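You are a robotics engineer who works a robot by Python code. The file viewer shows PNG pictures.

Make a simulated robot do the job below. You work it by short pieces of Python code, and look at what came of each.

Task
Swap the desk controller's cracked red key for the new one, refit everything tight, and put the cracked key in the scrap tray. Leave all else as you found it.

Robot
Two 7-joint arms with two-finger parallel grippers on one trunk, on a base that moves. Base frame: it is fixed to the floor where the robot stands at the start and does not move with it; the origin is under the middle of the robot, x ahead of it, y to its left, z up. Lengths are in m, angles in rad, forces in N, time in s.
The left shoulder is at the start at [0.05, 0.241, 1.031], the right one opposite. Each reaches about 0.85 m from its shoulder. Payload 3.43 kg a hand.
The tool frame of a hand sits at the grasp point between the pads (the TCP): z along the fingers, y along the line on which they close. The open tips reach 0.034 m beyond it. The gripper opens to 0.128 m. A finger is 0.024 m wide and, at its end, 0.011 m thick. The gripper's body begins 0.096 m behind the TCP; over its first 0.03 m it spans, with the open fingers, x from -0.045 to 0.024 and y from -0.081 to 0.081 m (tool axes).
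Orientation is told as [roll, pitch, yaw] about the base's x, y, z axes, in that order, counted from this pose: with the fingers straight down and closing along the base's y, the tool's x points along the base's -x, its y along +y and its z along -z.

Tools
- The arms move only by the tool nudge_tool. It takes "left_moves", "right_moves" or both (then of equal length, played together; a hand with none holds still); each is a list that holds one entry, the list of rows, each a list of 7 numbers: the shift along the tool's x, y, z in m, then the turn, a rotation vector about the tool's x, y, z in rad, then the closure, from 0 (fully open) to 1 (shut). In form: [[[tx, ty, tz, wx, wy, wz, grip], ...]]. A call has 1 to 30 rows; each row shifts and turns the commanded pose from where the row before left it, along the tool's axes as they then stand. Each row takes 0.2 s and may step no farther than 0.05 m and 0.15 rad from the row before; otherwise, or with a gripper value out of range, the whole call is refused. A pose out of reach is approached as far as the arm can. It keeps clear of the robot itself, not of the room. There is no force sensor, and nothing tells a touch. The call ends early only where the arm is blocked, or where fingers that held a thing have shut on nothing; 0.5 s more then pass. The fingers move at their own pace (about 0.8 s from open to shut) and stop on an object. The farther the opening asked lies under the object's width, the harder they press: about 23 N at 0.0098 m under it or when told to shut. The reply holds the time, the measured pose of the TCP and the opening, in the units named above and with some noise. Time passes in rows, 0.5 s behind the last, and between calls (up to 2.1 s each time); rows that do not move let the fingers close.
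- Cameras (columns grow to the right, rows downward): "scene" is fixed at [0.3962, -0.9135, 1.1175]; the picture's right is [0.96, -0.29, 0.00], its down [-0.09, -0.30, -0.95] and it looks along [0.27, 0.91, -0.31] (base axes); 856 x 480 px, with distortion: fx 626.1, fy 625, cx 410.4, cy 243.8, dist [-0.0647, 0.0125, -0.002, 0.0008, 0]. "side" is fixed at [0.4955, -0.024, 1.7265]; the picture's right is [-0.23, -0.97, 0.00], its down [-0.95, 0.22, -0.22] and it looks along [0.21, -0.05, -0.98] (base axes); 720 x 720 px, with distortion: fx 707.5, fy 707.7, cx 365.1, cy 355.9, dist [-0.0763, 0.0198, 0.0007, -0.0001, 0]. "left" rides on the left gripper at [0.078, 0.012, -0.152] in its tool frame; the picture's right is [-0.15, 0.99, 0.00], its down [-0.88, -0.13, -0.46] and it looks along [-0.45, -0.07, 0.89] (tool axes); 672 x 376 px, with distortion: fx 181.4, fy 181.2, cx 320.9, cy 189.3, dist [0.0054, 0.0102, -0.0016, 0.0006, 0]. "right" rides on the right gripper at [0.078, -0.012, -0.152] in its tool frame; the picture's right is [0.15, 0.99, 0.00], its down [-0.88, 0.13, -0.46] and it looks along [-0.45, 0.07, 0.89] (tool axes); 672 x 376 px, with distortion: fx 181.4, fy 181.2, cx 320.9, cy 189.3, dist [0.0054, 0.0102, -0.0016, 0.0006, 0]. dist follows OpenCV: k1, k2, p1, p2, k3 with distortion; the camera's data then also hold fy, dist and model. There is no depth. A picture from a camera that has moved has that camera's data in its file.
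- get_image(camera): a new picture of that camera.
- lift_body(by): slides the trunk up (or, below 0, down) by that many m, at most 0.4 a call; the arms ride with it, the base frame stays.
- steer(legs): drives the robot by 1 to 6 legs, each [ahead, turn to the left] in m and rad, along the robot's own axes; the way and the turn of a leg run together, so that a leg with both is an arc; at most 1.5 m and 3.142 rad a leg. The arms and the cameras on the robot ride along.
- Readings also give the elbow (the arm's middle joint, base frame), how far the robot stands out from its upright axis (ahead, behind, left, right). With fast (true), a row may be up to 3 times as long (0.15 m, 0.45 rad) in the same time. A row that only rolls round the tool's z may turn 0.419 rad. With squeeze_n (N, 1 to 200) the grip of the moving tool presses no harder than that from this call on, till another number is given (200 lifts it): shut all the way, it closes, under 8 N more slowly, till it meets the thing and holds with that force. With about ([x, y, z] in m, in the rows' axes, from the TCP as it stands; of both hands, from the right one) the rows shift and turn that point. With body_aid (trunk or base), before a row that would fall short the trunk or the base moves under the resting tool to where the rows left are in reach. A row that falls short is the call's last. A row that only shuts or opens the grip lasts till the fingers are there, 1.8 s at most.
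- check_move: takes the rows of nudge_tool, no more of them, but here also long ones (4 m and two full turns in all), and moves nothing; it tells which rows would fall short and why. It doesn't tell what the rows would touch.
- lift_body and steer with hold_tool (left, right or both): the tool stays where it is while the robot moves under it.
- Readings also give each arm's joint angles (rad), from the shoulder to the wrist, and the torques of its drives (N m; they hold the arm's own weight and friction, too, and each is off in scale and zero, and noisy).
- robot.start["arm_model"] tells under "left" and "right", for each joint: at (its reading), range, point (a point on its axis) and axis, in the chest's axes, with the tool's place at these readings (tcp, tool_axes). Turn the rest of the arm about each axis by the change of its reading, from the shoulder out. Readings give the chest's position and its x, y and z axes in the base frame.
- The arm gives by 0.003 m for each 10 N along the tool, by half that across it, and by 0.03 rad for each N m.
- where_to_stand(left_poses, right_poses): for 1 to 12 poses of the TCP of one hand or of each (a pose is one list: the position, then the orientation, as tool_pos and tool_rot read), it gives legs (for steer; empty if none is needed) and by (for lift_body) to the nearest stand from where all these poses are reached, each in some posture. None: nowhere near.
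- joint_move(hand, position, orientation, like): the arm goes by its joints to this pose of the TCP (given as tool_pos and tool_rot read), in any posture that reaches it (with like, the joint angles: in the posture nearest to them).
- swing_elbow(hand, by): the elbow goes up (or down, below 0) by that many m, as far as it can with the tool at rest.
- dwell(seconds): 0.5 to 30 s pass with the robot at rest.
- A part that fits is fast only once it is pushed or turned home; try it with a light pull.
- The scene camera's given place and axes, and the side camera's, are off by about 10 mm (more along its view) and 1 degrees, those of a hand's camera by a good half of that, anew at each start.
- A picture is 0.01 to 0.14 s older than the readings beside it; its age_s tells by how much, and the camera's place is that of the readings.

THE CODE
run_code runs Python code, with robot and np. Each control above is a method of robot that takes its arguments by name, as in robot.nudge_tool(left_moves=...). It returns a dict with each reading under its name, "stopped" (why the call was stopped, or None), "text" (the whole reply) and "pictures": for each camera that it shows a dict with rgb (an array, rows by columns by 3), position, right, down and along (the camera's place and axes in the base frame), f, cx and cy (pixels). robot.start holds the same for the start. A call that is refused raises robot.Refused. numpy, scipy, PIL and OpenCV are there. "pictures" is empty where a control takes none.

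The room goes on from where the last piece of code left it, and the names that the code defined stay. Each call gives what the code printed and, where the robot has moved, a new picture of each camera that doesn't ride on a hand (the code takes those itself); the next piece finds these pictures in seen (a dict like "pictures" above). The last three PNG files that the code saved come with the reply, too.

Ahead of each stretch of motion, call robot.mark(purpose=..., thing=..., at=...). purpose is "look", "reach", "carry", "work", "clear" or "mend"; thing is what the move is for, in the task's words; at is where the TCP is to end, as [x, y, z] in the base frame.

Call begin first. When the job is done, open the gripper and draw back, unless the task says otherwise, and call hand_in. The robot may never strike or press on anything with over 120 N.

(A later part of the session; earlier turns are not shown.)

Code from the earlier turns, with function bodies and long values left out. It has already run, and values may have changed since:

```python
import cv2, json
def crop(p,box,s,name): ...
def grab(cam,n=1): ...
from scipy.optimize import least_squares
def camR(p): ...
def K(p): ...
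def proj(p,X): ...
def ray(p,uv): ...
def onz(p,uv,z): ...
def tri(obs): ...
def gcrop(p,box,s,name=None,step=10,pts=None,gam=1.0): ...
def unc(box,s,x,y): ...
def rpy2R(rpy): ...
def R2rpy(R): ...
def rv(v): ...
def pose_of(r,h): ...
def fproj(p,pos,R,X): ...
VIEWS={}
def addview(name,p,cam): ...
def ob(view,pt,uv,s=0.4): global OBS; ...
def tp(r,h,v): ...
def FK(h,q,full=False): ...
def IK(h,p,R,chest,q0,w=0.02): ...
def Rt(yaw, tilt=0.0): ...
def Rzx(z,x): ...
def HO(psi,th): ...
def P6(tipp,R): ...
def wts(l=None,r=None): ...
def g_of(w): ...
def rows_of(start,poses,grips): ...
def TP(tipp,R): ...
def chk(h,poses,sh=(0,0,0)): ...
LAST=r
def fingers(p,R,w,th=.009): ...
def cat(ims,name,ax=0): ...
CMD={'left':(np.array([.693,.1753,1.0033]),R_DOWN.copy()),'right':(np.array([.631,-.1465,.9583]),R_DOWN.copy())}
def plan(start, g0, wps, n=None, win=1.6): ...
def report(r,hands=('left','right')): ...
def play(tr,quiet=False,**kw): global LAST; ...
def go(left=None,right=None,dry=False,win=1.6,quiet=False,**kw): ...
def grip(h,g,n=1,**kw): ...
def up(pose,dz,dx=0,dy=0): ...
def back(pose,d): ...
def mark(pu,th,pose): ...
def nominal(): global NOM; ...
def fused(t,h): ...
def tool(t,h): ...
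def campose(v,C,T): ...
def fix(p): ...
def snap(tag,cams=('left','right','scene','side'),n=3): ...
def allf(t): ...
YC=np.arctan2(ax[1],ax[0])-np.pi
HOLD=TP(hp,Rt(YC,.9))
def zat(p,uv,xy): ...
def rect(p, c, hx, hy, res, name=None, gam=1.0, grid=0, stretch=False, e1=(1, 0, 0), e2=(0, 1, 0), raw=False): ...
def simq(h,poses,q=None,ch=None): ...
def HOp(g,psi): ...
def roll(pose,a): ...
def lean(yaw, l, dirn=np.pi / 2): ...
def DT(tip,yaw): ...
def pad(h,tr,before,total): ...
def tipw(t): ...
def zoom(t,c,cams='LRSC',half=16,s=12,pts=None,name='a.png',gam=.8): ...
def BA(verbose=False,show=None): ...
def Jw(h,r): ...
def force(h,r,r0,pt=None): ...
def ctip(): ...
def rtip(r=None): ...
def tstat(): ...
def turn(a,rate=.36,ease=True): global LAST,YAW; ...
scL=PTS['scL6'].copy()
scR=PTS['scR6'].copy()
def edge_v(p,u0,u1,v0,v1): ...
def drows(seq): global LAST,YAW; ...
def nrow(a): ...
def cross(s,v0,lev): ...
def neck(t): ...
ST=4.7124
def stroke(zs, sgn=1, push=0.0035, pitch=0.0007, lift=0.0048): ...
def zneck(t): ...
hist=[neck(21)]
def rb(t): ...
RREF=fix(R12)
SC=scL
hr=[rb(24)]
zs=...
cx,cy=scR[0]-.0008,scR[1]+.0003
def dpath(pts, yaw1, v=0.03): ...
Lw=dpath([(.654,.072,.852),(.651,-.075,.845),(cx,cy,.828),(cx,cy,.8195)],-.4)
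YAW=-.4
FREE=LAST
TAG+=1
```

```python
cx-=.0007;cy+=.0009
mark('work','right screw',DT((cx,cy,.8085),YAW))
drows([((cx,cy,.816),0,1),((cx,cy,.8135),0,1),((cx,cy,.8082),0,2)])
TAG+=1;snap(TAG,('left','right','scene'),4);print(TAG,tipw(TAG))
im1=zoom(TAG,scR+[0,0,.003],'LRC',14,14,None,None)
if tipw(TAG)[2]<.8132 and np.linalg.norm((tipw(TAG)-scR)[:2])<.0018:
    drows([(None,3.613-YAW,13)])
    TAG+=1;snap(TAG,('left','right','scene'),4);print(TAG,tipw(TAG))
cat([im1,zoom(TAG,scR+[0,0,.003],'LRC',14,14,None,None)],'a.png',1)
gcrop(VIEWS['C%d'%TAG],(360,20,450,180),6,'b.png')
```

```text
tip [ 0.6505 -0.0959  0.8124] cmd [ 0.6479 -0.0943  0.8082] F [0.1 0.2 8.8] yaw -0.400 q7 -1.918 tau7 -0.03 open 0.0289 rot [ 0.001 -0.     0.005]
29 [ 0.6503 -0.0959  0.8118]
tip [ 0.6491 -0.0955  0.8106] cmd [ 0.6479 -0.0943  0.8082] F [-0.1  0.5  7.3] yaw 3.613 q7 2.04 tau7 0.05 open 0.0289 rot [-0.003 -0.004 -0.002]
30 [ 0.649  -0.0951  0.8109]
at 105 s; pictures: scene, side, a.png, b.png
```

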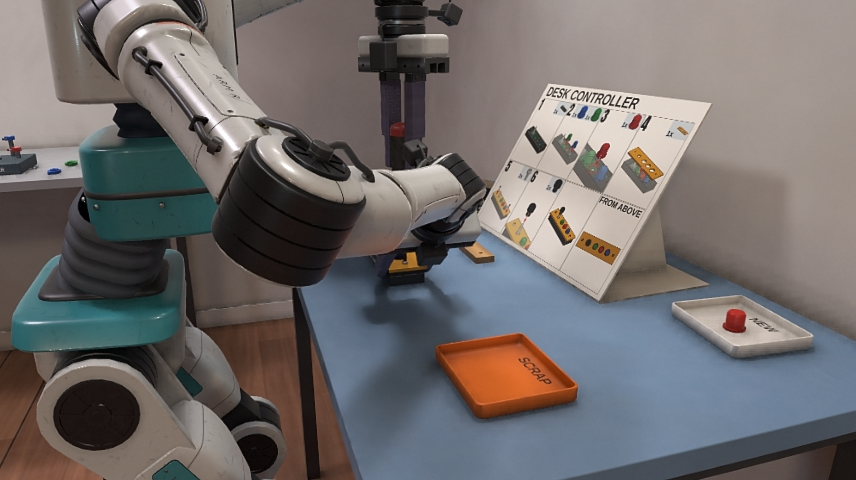

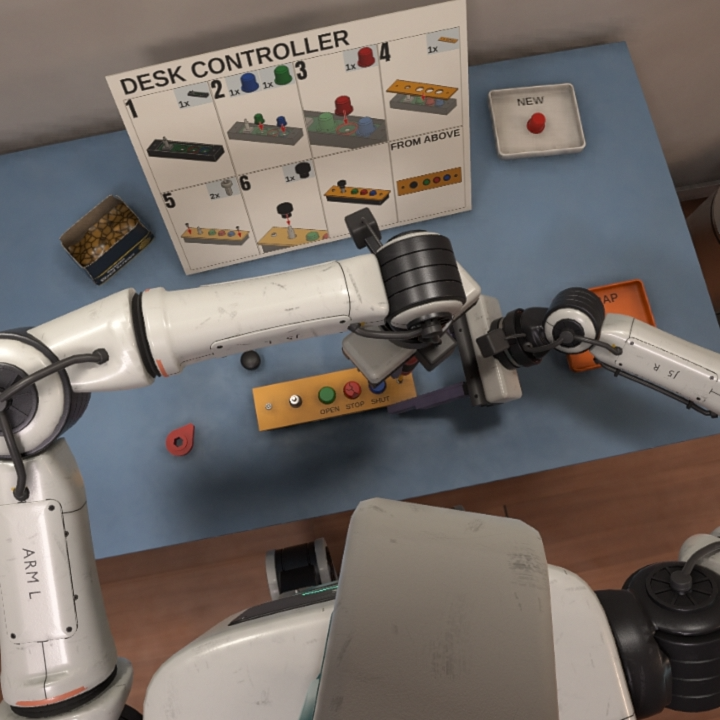

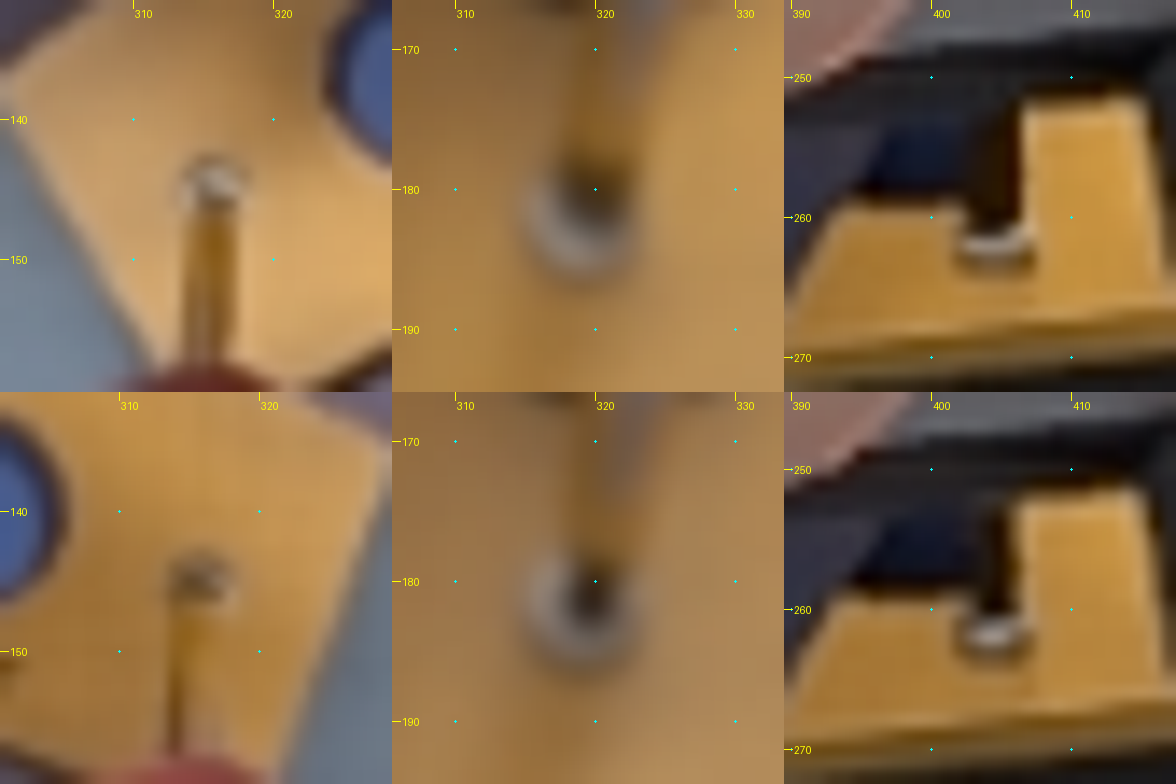

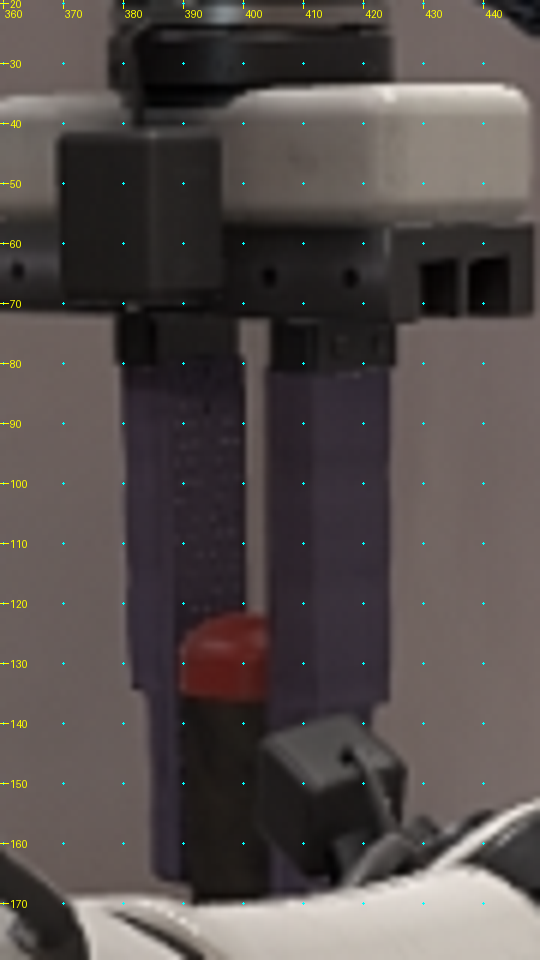

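```python
def butt(t,u0=394,u1=401,v0=127,v1=142):
    s=VIEWS['C'+str(t)]['rgb'].astype(float)[v0:v1,u0:u1+1,0].mean(1);k=int(np.argmin(np.diff(s)))
    return cross(s[k-2:k+4],v0+k-2,(s[k-2]+s[k+3])/2)
B0=butt(30);hb=[B0];zs=.8115;print(B0)
for i in range(4):
    stroke(zs);TAG+=1;snap(TAG,('scene','right'),4);hb.append(butt(TAG));zs=.8115+(B0-hb[-1])*.00136;print(TAG,hb[-1],round(zs,4))
    d=(hb[-2]-hb[-1])*1.36
    if d<.15 or d>1.1: break
cat([zoom(t,scR+[0,0,.003],'C',10,16,None,None) for t in range(30,TAG+1)],'a.png')
```

```text
136.06
tip [ 0.6496 -0.0949  0.8106] cmd [ 0.6479 -0.0943  0.8083] F [-0.2  0.4  8.1] yaw 3.613 q7 2.056 tau7 0.09 open 0.0289 rot [ 0.001 -0.005  0.   ]
31 135.8 0.8119
tip [ 0.6487 -0.0945  0.8119] cmd [ 0.6479 -0.0943  0.8086] F [ 0.5 -0.1  7.3] yaw 3.613 q7 2.068 tau7 0.02 open 0.0289 rot [ 0.001 -0.008 -0.001]
32 135.47 0.8123
tip [ 0.6498 -0.0945  0.8123] cmd [ 0.6479 -0.0943  0.8091] F [-0.5 -0.2  8.2] yaw 3.613 q7 2.068 tau7 0.09 open 0.0289 rot [-0.002  0.002  0.002]
33 134.57 0.8135
at 124 s; pictures: scene, side, a.png
```

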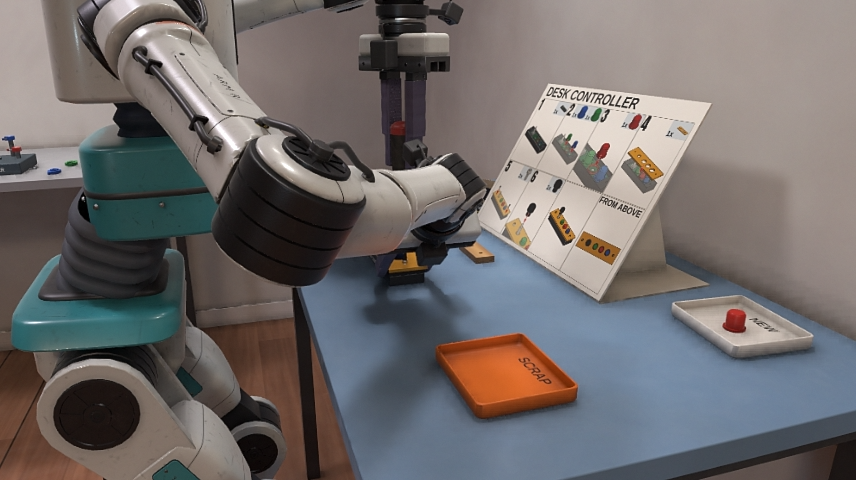

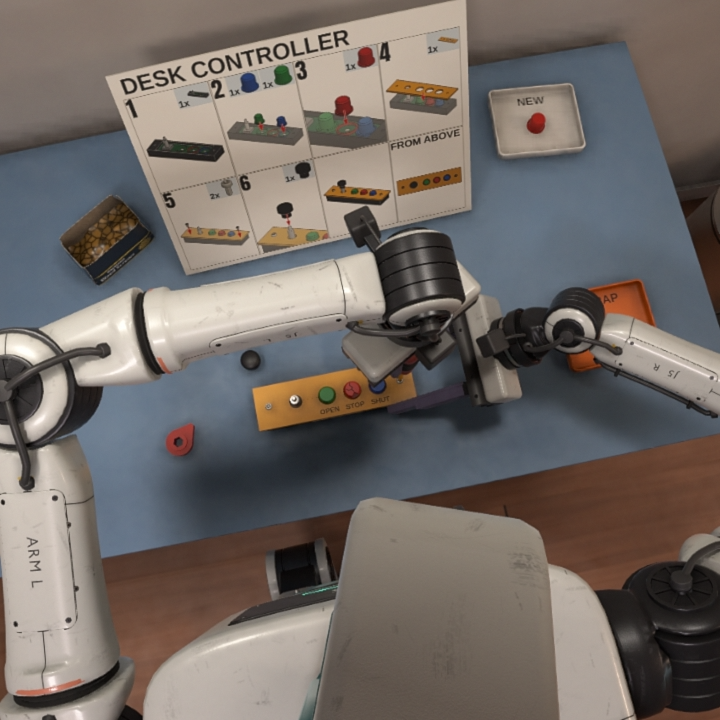

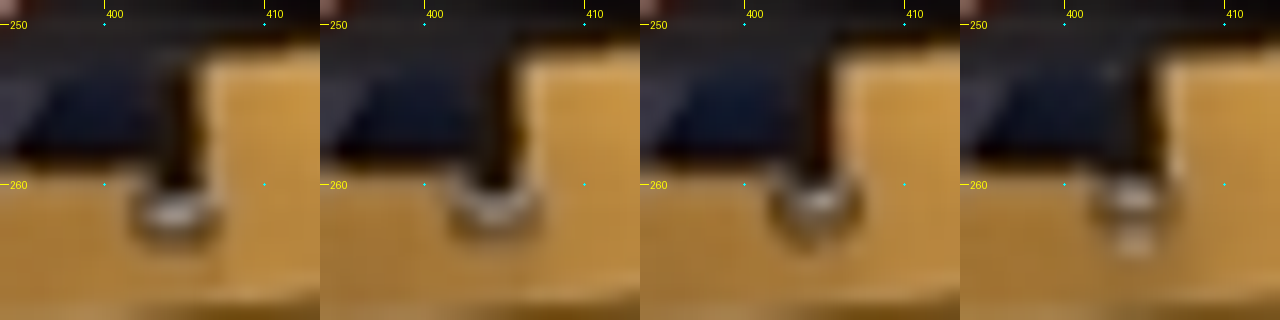

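```python
def shift(a,b,box,mode=cv2.MOTION_TRANSLATION):
    g=lambda p:cv2.cvtColor(p['rgb'],cv2.COLOR_RGB2GRAY).astype(np.float32)
    W=np.array([[1,0,box[0]],[0,1,box[1]]],np.float32)
    c,W=cv2.findTransformECC(g(a)[box[1]:box[3],box[0]:box[2]].copy(),g(b),W,mode,(3,200,1e-7),None,3)
    return W[:,2]-np.array(box[:2])
def rise(t,ref=30,box=(365,30,445,76)): return -float(shift(VIEWS['C%d'%ref],VIEWS['C%d'%t],box)[1])*1.28
hh=[rise(t) for t in range(30,TAG+1)];print(np.round(hh,2));zs=.8113+hh[-1]/1000
for i in range(4):
    stroke(zs);TAG+=1;snap(TAG,('scene','right'),4);hh.append(rise(TAG));zs=.8113+hh[-1]/1000;print(TAG,butt(TAG),round(hh[-1],2))
    d=hh[-1]-hh[-2]
    if d<.12 or d>1.2: break
cat([zoom(t,scR+[0,0,.003],'C',10,16,None,None) for t in range(33,TAG+1)],'a.png')
```

```text
[-0.    0.27  1.04  1.66]
tip [ 0.6501 -0.0949  0.8174] cmd [ 0.6479 -0.0943  0.8097] F [ 0.1  0.7 13.4] yaw 3.613 q7 2.046 tau7 0.11 open 0.0289 rot [-0.002 -0.011  0.002]
34 132.28 5.19
at 131 s; pictures: scene, side, a.png
```

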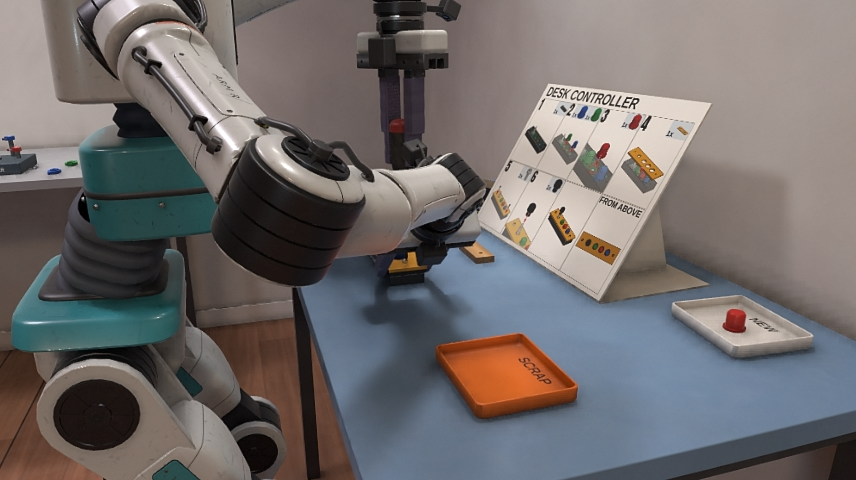

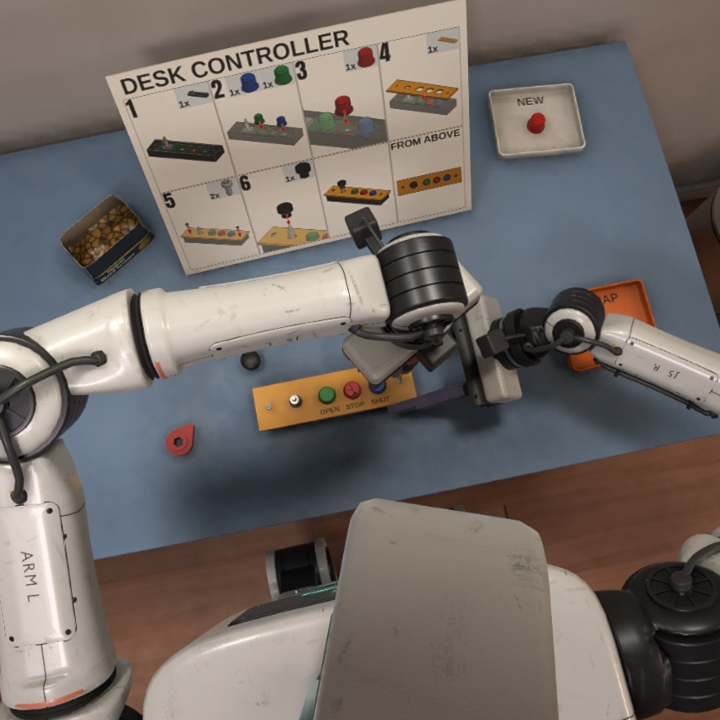

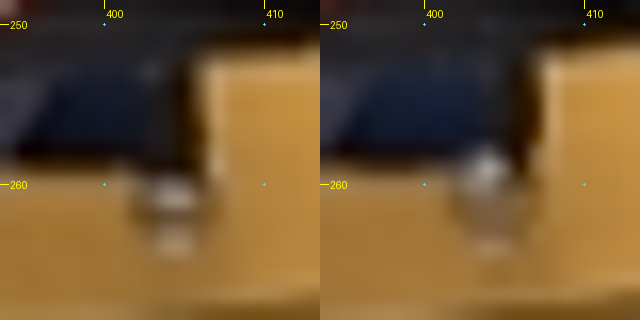

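```python
snap(34,n=6);print(tipw(34),scR);report(LAST)
cat([zoom(34,scR+[0,0,.003],'LRC',14,16,None,None),zoom(30,scR+[0,0,.003],'LRC',14,16,None,None)],'a.png',1)
cat([gcrop(v,(290,135,340,225),10,None,10) for v in (L12,L30,L34)],'b.png')
print([shift(L12,v,(300,160,324,190)) for v in(L19,L27,L28,L30,L34)])
```

```text
[ 0.6503 -0.0951  0.8172] [ 0.6494 -0.0955  0.814 ]
t 130.9 stopped: None chest z 1.1434
  left [ 0.6479 -0.0957  0.9944] err mm [ 0.2 -0.2  7.6] rot [-0.002 -0.011  0.002] open 0.0289 
     q [1.934, -0.056, -1.66, 1.55, -1.213, 1.473, 2.046] tau [11.94, 0.0, 3.83, -0.7, 0.16, -0.25, 0.11]
  right [ 0.6485 -0.1055  0.8211] err mm [ 1.8 -0.7 -0. ] rot [-0.001  0.004  0.002] open 0.0579 
     q [0.604, 1.077, -1.035, 2.033, -1.363, 0.817, -1.009] tau [7.53, 3.28, 5.09, 2.05, 0.27, -0.54, 0.2]
[array([-0.2096,  0.1995]), array([-0.0704, -0.1194]), array([-0.1583, -0.0819]), array([-0.1214,  0.453 ]), array([-0.1209,  0.3555])]
at 131 s; pictures: a.png, b.png
```

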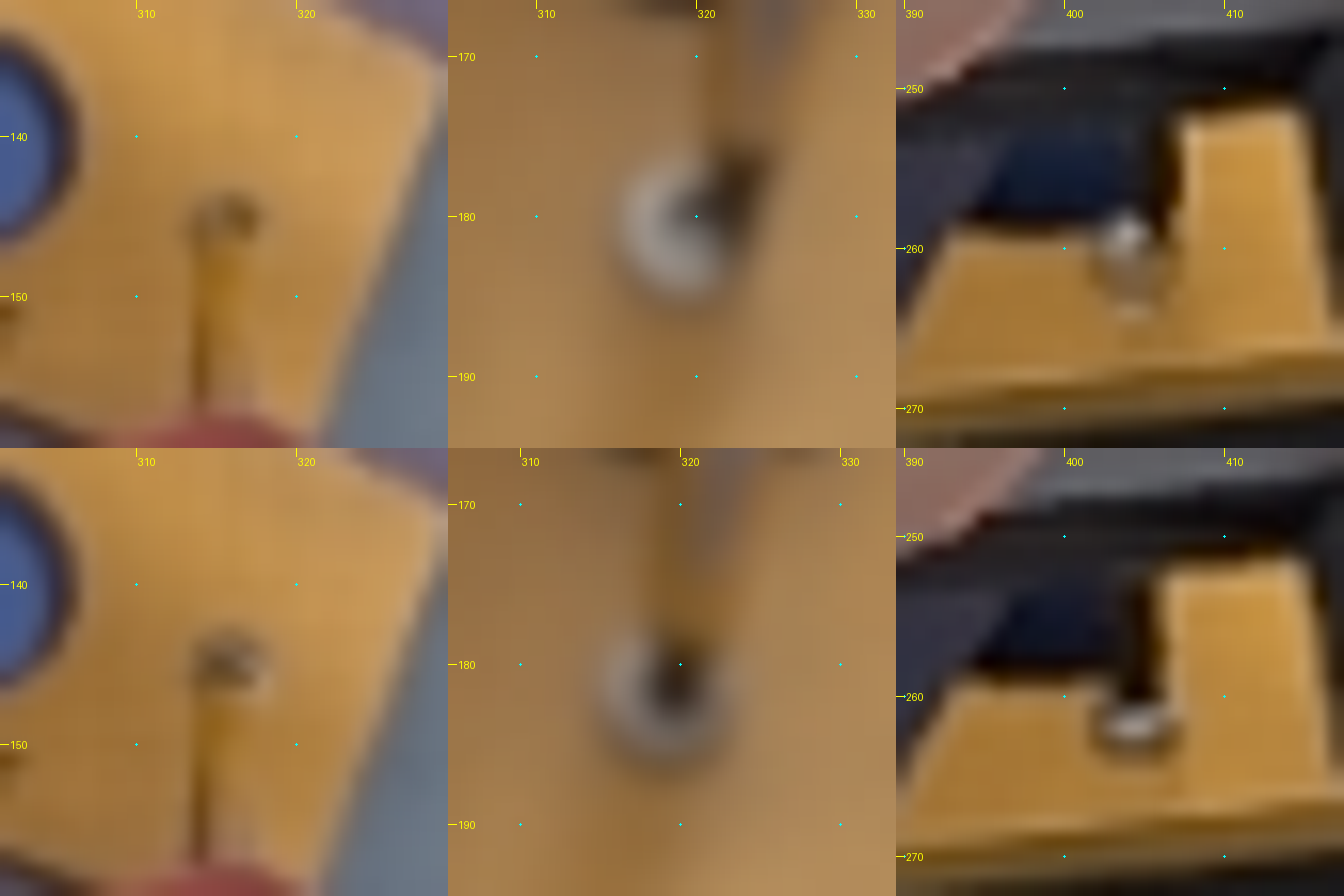

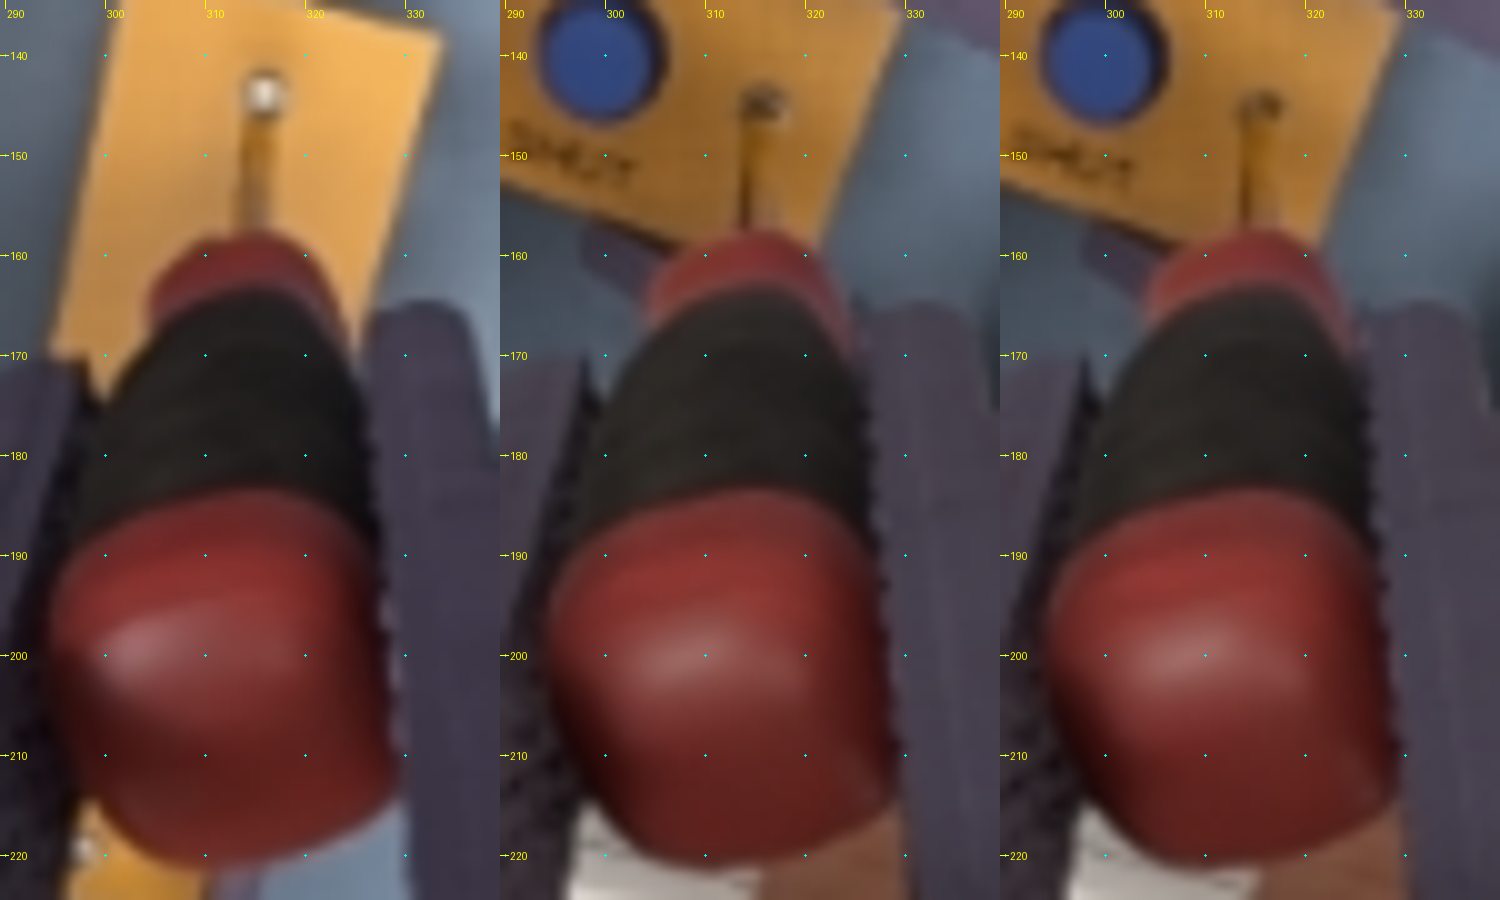

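```python
from scipy.ndimage import map_coordinates
PL,PW,ZP=.2118,.058,.8106
MASKL=np.zeros((376,672),np.uint8)
cv2.fillPoly(MASKL,[np.array([(310,143),(321,143),(321,155),(327,160),(340,161),(343,177),(350,178),(372,240),(672,200),(672,376),(0,376),(0,270),(238,252),(272,186),(280,185),(287,166),(299,165),(303,156),(310,154)])],1)
def platefit(v,g,z=ZP,dbg=None,mask=None,srch=4.):
    f=fix(v);R=camR(f);sig=v['rgb'][...,0].astype(float)-v['rgb'][...,2];rgb=v['rgb'].astype(float)
    if mask is None and v['cam']=='left': mask=MASKL
    loc=[];nr=[]
    for s in(-1,1):
        for a in np.linspace(-PL/2+.004,PL/2-.004,70): loc.append((a,s*PW/2));nr.append((0,s))
        for b in np.linspace(-PW/2+.004,PW/2-.004,22): loc.append((s*PL/2,b));nr.append((s,0))
    loc=np.array(loc);nr=np.array(nr,float)
    def W(x,l):
        c,s=np.cos(x[2]),np.sin(x[2]);return np.c_[x[0]+c*l[:,0]-s*l[:,1],x[1]+s*l[:,0]+c*l[:,1],np.full(len(l),z)]
    x=np.r_[g,0.]
    for it in range(3):
        X=W(x,loc);Nw=(W(x,loc+nr*1e-3)-X)/1e-3;vis=((f['position']-X)*Nw).sum(1)>0
        dz=np.c_[0*vis,0*vis,-.0022*vis]
        u=fproj(f,f['position'],R,X+dz);tg=fproj(f,f['position'],R,W(x,loc+nr[:,::-1]*1e-3)+dz)-u;tg/=np.linalg.norm(tg,axis=1)[:,None]
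        n=tg[:,::-1]*[1,-1];n*=np.sign(((fproj(f,f['position'],R,X+dz+Nw*1e-3)-u)*n).sum(1))[:,None]
        sr=srch if it==0 else 3.2
        ts=np.linspace(-sr,sr,33);U=u[:,None]+ts[None,:,None]*n[:,None]
        S_=map_coordinates(sig,[U[...,1],U[...,0]],order=1,mode='nearest')
        oc=np.stack([map_coordinates(rgb[...,k],[U[:,-1,1],U[:,-1,0]],order=1,mode='nearest') for k in range(3)],1)
        ic=np.stack([map_coordinates(rgb[...,k],[U[:,0,1],U[:,0,0]],order=1,mode='nearest') for k in range(3)],1)
        hi=S_[:,:3].mean(1);lo=S_[:,-3:].mean(1)
        ok=(hi>50)&(lo<6)&(oc[:,1]>=oc[:,0]+1)&(ic[:,1]>ic[:,2]+20)&(u[:,1]>6)
        if mask is not None: ok&=map_coordinates(mask,[U[...,1],U[...,0]],order=0,mode='nearest').max(1)==0
        fr=np.clip((S_-lo[:,None])/(hi-lo+1e-6)[:,None],0,1);off=-sr+np.trapezoid(fr,ts,axis=1)
        E=(u+off[:,None]*n)[ok]
        res=lambda x:((fproj(f,f['position'],R,(W(x,loc)+dz)[ok])-E)*n[ok]).sum(1)+x[3]
        s=least_squares(lambda x:np.r_[res(x),x[3]*.5,(x[:2]-g[:2])*10,(x[2]-g[2])*3],x,x_scale=[1e-3,1e-3,1e-2,1],loss='cauchy',f_scale=.25);x=s.x
    if dbg: 
        c=E.mean(0).astype(int);gcrop(v,(c[0]-110,c[1]-80,c[0]+110,c[1]+80),6,dbg,0,E)
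    return x,int(ok.sum()),float(np.median(np.abs(res(x))))
def onplate(x,a,b=0,z=ZP): return np.array([x[0]+np.cos(x[2])*a-np.sin(x[2])*b,x[1]+np.sin(x[2])*a+np.cos(x[2])*b,z])
PG=np.array([.652,-.0075,np.pi/2-.029])
for v in (S6,L6,S12,S28,R12,R34):
    x,n,e=platefit(v,PG);print(v['name'],x,n,round(e,2),onplate(x,.088),onplate(x,-.088))
def tipoff(t,a):
    x,n,e=platefit(VIEWS['L'+str(t)],PG);return (tipw(t)-onplate(x,a))[:2]*1000
for t in (12,13,14,15,16,19,21,27): print(t,tipoff(t,.088).round(2))
for t in (28,29,30,34): print(t,tipoff(t,-.088).round(2))
platefit(L30,PG,dbg='a.png');platefit(L16,PG,dbg='b.png')
```

```text
S6 [ 0.6518 -0.0076  1.5399  0.0898] 181 0.04 [0.6545 0.0803 0.8106] [ 0.649  -0.0956  0.8106]
L6 [ 0.6523 -0.0075  1.5392  0.1405] 184 0.07 [0.6551 0.0804 0.8106] [ 0.6495 -0.0955  0.8106]
S12 [ 0.6519 -0.0076  1.5416  0.0932] 127 0.04 [0.6545 0.0803 0.8106] [ 0.6494 -0.0956  0.8106]
S28 [ 0.6517 -0.0076  1.542   0.1177] 145 0.05 [0.6543 0.0804 0.8106] [ 0.6492 -0.0956  0.8106]
R12 [ 0.6521 -0.008   1.5421 -0.0954] 157 0.07 [0.6546 0.08   0.8106] [ 0.6496 -0.0959  0.8106]
R34 [ 0.6523 -0.0074  1.5381  0.1049] 115 0.07 [0.6552 0.0806 0.8106] [ 0.6494 -0.0953  0.8106]
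12 [-0.3  -0.52]
13 [0.29 0.34]
14 [-0.34  0.02]
15 [0.32 0.12]
16 [-0.89  0.57]
19 [ 0.19 -0.34]
21 [ 0.06 -0.33]
27 [-1.26 -0.42]
28 [ 0.69 -0.79]
29 [0.39 0.06]
30 [0.03 0.65]
34 [2.04 0.52]
at 131 s; pictures: a.png, b.png
```

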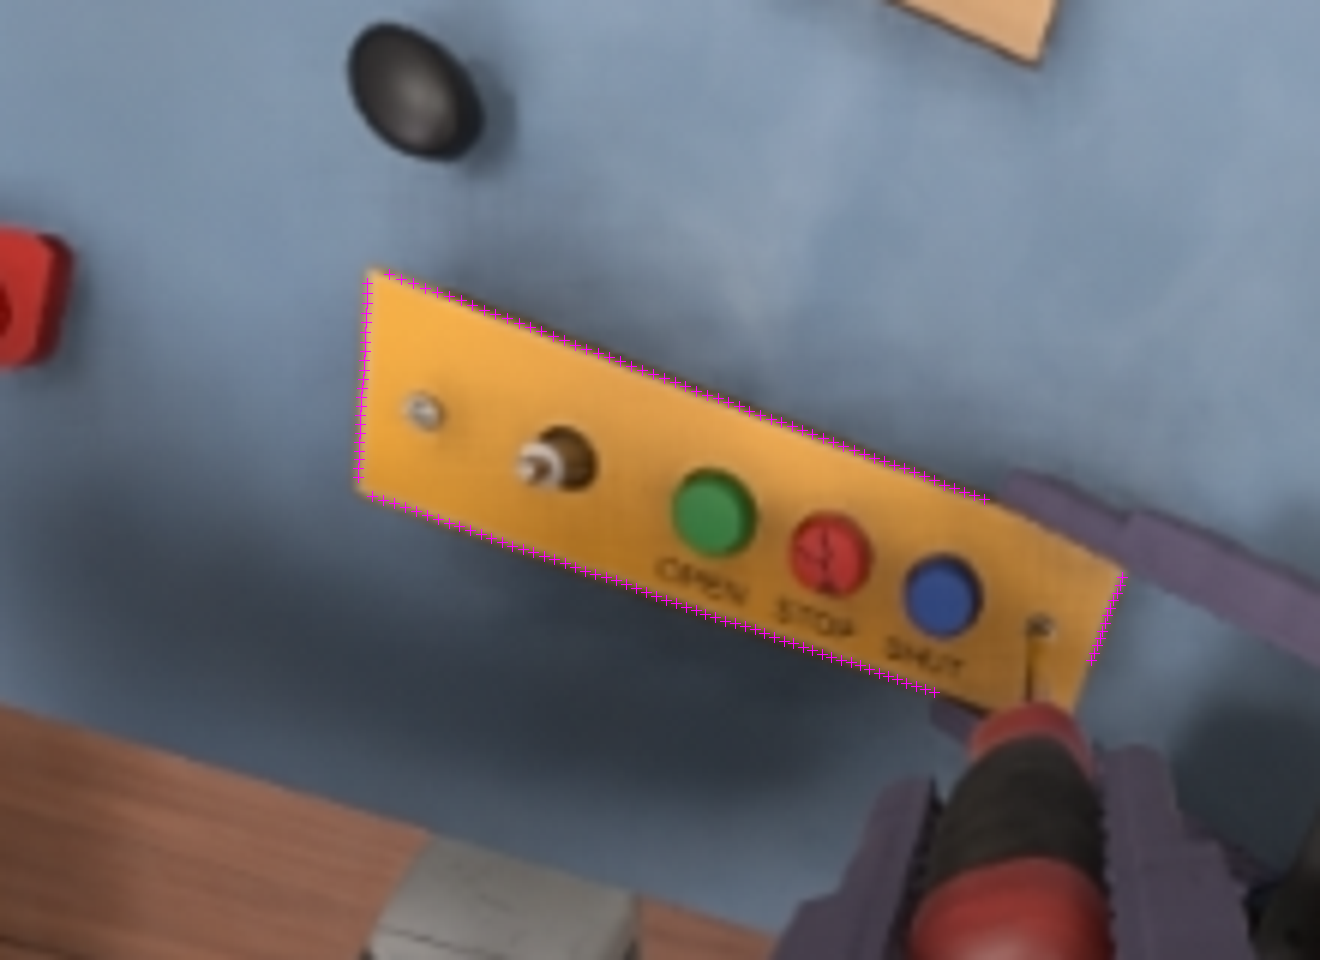

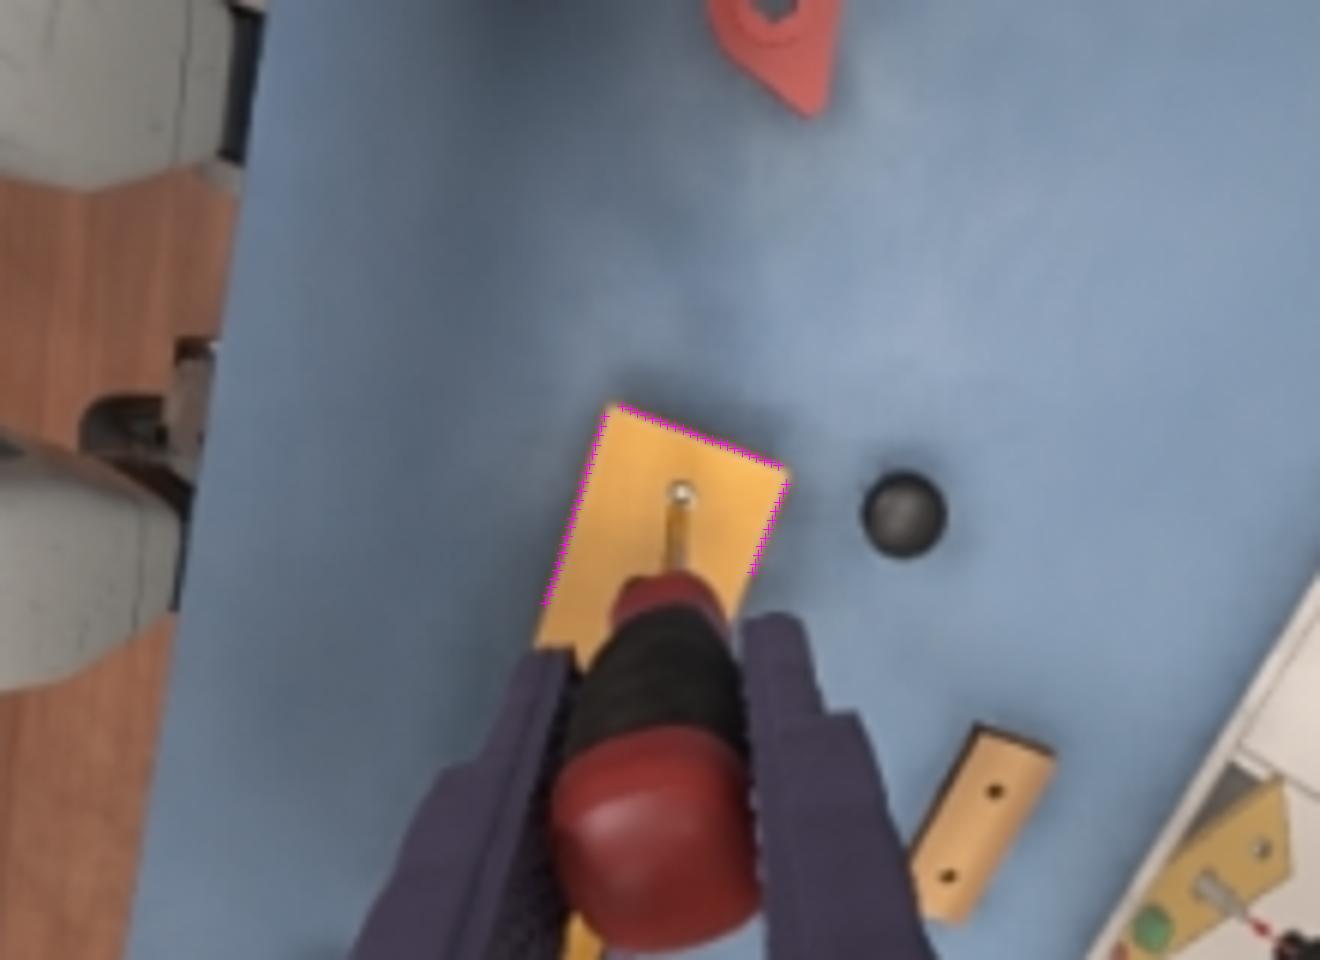

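```python
def windback(zs,yaw,lift=.0055):
    a=yaw-YAW
    drows([((cx,cy,zs+lift),0,2)]+([(None,a,max(2,nrow(a)))] if abs(a)>1e-3 else []))
def aim(a,gain=.85):
    global TAG,cx,cy,FREE
    FREE=LAST;TAG+=1;snap(TAG,('left',),2);o=tipoff(TAG,a);print('  hover',TAG,'off',o.round(2))
    assert np.abs(o).max()<4
    cx-=gain*o[0]/1000;cy-=gain*o[1]/1000;return o
def seat_turn(zs,ang,push=.0036,n=13):
    drows([((cx,cy,zs+.0042),0,1),((cx,cy,zs+.0015),0,1),((cx,cy,zs-push+.0007*ang/12.57),0,1)]+([(None,ang,n)] if ang else []))
def after(a):
    global TAG
    TAG+=1;snap(TAG,('scene','right','left'),3);o=tipoff(TAG,a);print('  end',TAG,'off',o.round(2),'z',round(tipw(TAG)[2],4));return o
robot.mark(purpose='mend',thing='right screw',at=[float(v) for v in DT((cx,cy,.81),YAW)[0]])
zs=.8138
windback(zs,-1.1);aim(-.088)
mark('work','right screw',DT((cx,cy,.81),YAW))
seat_turn(zs,ST);after(-.088);hh.append(rise(TAG));print(np.round(hh,2))
zoom(TAG,scR+[0,0,.003],'LRC',14,16,None)
```

```text
tip [ 0.6474 -0.0939  0.8188] cmd [ 0.6479 -0.0943  0.8193] F [ 0.   0.1 -0.9] yaw -1.100 q7 -2.616 tau7 0.08 open 0.0289 rot [0.001 0.002 0.004]
  hover 35 off [-0.85  2.23]
tip [ 0.6501 -0.0953  0.8148] cmd [ 0.6486 -0.0962  0.8105] F [-0.9  1.5  8.7] yaw 3.612 q7 2.035 tau7 0.1 open 0.0289 rot [ 0.003  0.007 -0.004]
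  end 36 off [-0.22  0.04] z 0.8142
[-0.    0.27  1.04  1.66  5.19  2.42]
at 138 s; pictures: scene, side, a.png
```

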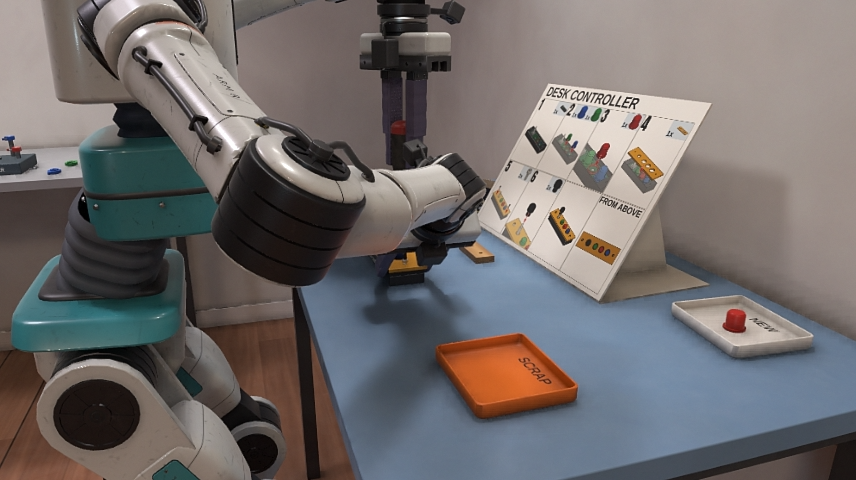

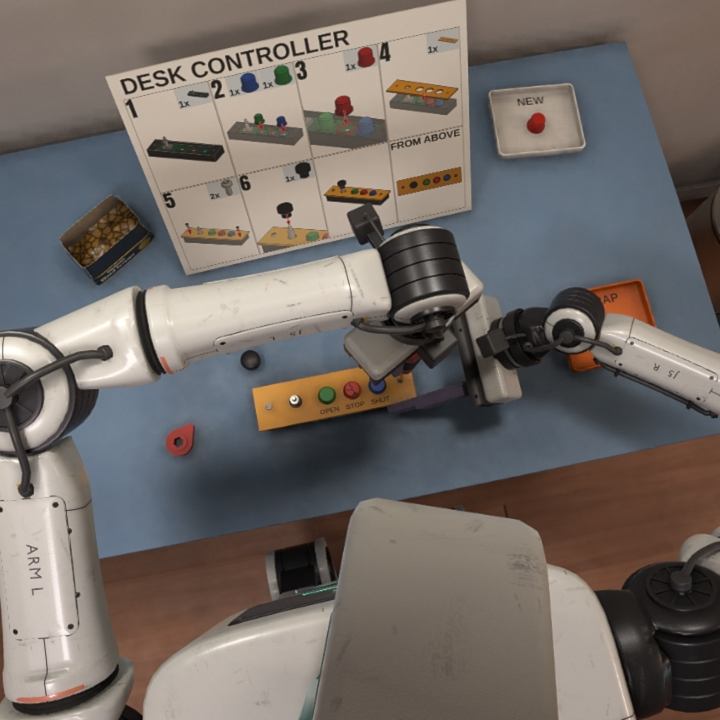

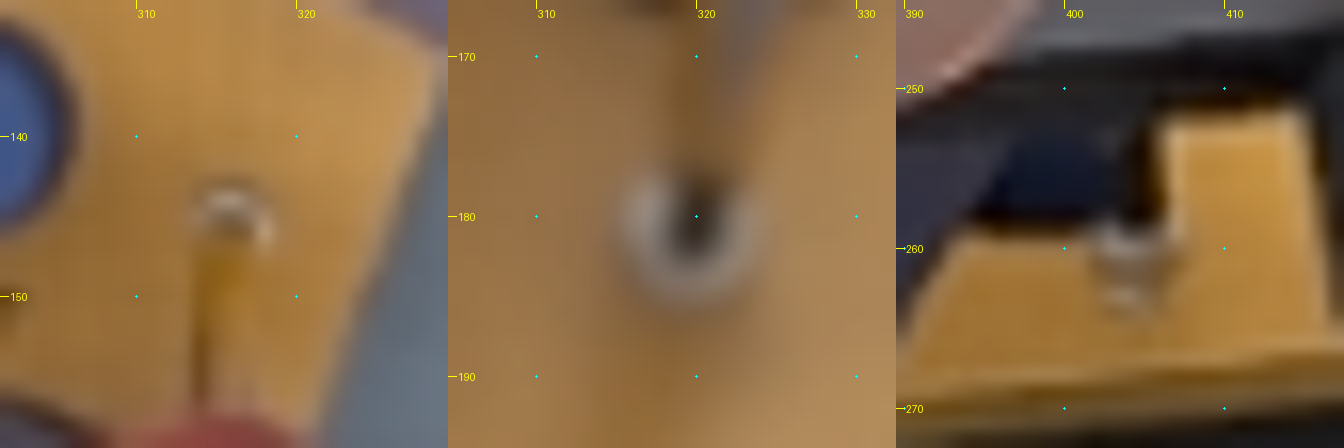

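```python
for i in range(2):
    zs=.8114+hh[-1]/1000;cx,cy=(cx+.6485)/2,(cy-.0952)/2
    windback(zs,-1.1);aim(-.088);seat_turn(zs,ST);after(-.088);hh.append(rise(TAG));print(np.round(hh,2),butt(TAG))
    d=hh[-1]-hh[-2]
    if d<.12 or d>1.2: break
cat([zoom(t,scR+[0,0,.003],'LRC',14,14,None,None) for t in range(36,TAG+1,2)],'a.png',1)
```

```text
tip [ 0.6488 -0.0952  0.8195] cmd [ 0.6486 -0.0957  0.8193] F [ 0.  -0.   0.2] yaw -1.100 q7 -2.613 tau7 -0.03 open 0.0289 rot [-0.001  0.     0.005]
  hover 37 off [-0.75  0.9 ]
tip [ 0.6478 -0.0956  0.8139] cmd [ 0.6492 -0.0965  0.8105] F [-0.6  0.9  8.2] yaw 3.612 q7 2.053 tau7 -0.03 open 0.0289 rot [ 0.005  0.003 -0.001]
  end 38 off [-0.01 -0.14] z 0.8139
[-0.    0.27  1.04  1.66  5.19  2.42  2.34] 134.18
at 145 s; pictures: scene, side, a.png
```

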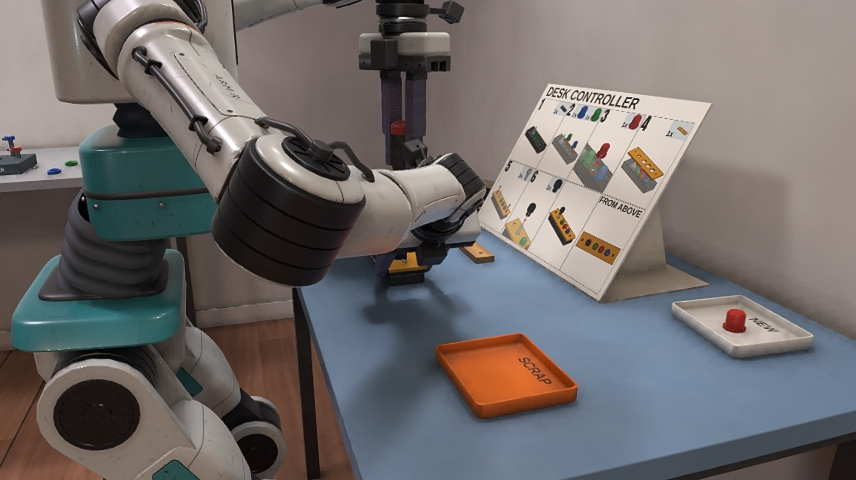

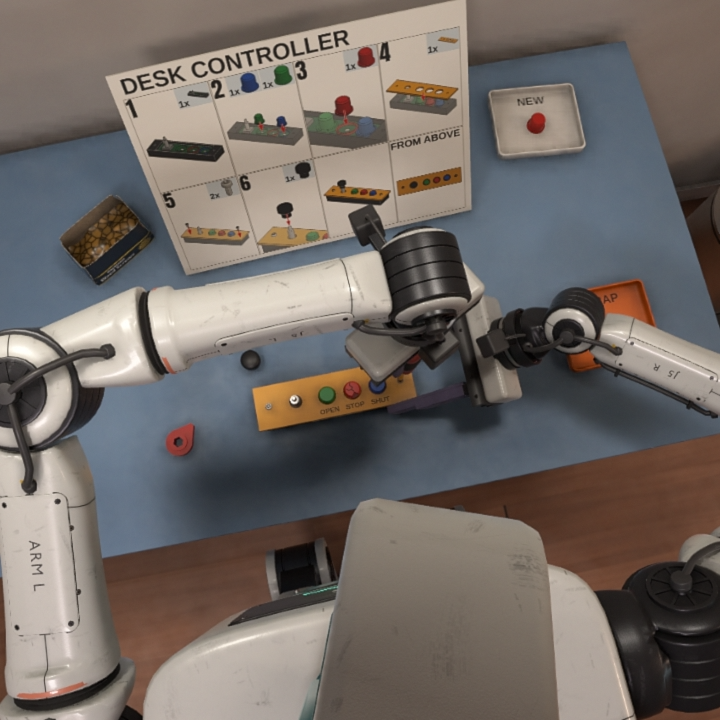

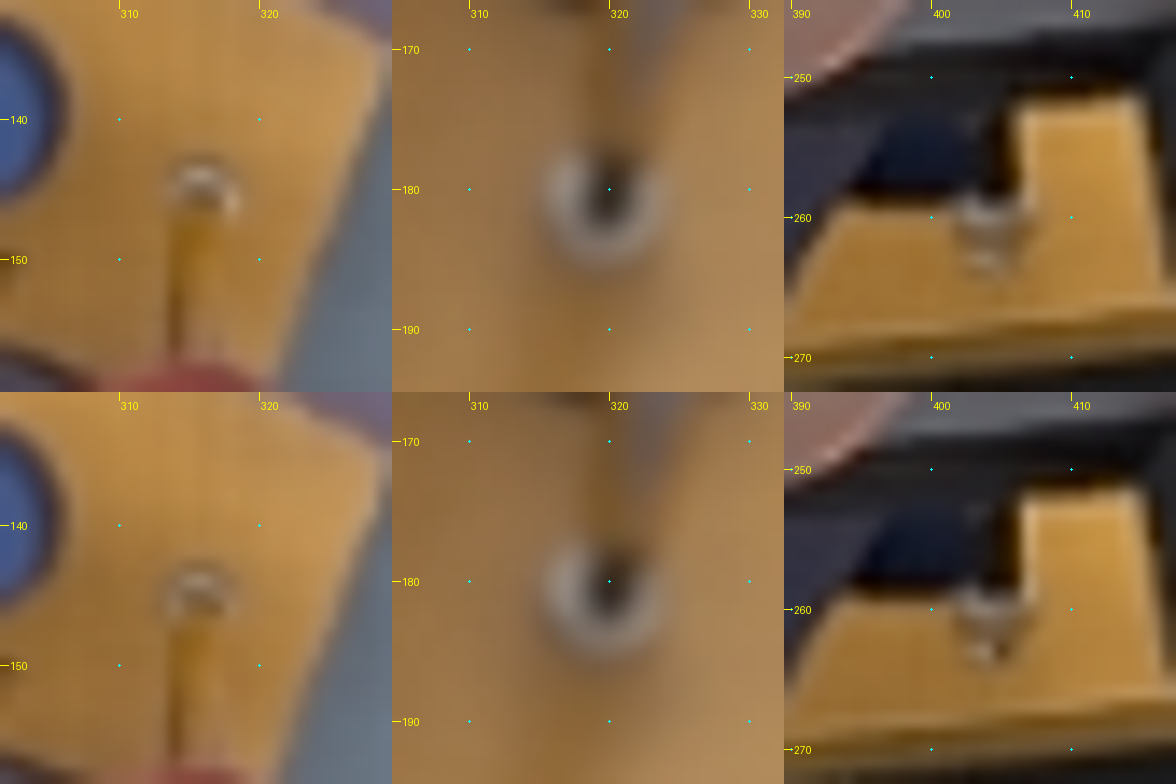

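```python
cxR,cyR=.649,-.096
PARK=DT((.67,.29,.875),YAW)
def SP(p,z): return TP((p[0],p[1],z),Rt(YC))
Lw=[(DT((cx,cy,.83),YAW),None,.012),(DT((.651,-.06,.865),YAW),None,.035),(PARK,None,.045)]
Rw=[(up(HOLD,.024),g_of(.072),.015),(SP(scR+[-.001,0,0],.836),g_of(.03),.03),(SP(scR+[-.001,0,0],.823),g_of(.022),.012)]
n=plan(CMD['left'],1,Lw);trL=plan(CMD['left'],1,Lw,n)
m=plan(CMD['right'],g_of(.072),Rw);trR=plan(CMD['right'],g_of(.072),Rw,m);print(n,m)
tot=max(n,m+5);PR=pad('right',trR,5,tot);PR=(PR[0],[1.,g_of(.072),g_of(.072),g_of(.072),g_of(.072)]+PR[1][5:])
tr={'left':pad('left',trL,0,tot),'right':PR}
print(robot.check_move(**{h+'_moves':[rows_of(CMD[h],*tr[h])] for h in tr})['text'])
mark('reach','right screw',SP(scR,.8125))
play(tr)
TAG+=1;snap(TAG,n=5);print(TAG)
def ftip(t,h='right',z=.034):
    p,R=tool(t,h);return p+R[:,2]*z
def V(k,t=None): return VIEWS[k+str(TAG if t is None else t)]
for k in 'RLS':
    x,n,e=platefit(V(k),PG);print(k,x,n,round(e,2),onplate(x,-.088))
print(ftip(TAG))
zoom(TAG,scR+[0,0,.005],'RC',24,14,[scR+[0,0,.003],ftip(TAG)])
```

```text
13 11
every row is in reach
t 148.6 stopped: None chest z 1.1418
  left [0.667  0.2888 1.0502] err mm [-2.8 -0.  -1.9] rot [ 0.001  0.002 -0.003] open 0.0289 
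     q [1.916, 1.11, -1.491, 2.009, -1.257, 1.855, 1.417] tau [14.33, -3.15, 7.22, -1.34, 0.0, -0.02, 0.06]
  right [ 0.6491 -0.096   0.8565] err mm [ 0.7 -0.5 -0.5] rot [ 0.002 -0.003 -0.001] open 0.022 
     q [1.18, 0.553, -1.323, 2.068, -1.848, 1.752, -0.089] tau [11.12, 0.04, 5.66, 0.85, -0.31, -0.07, 0.23]
39
R [ 0.6511 -0.0077  1.5329  0.029 ] 107 0.04 [ 0.6478 -0.0956  0.8106]
L [ 0.6511 -0.0064  1.5333  0.1548] 168 0.06 [ 0.6478 -0.0943  0.8106]
S [ 0.6511 -0.0073  1.5337  0.0846] 120 0.04 [ 0.6479 -0.0953  0.8106]
[ 0.6494 -0.0958  0.8227]
at 149 s; pictures: scene, side, a.png
```

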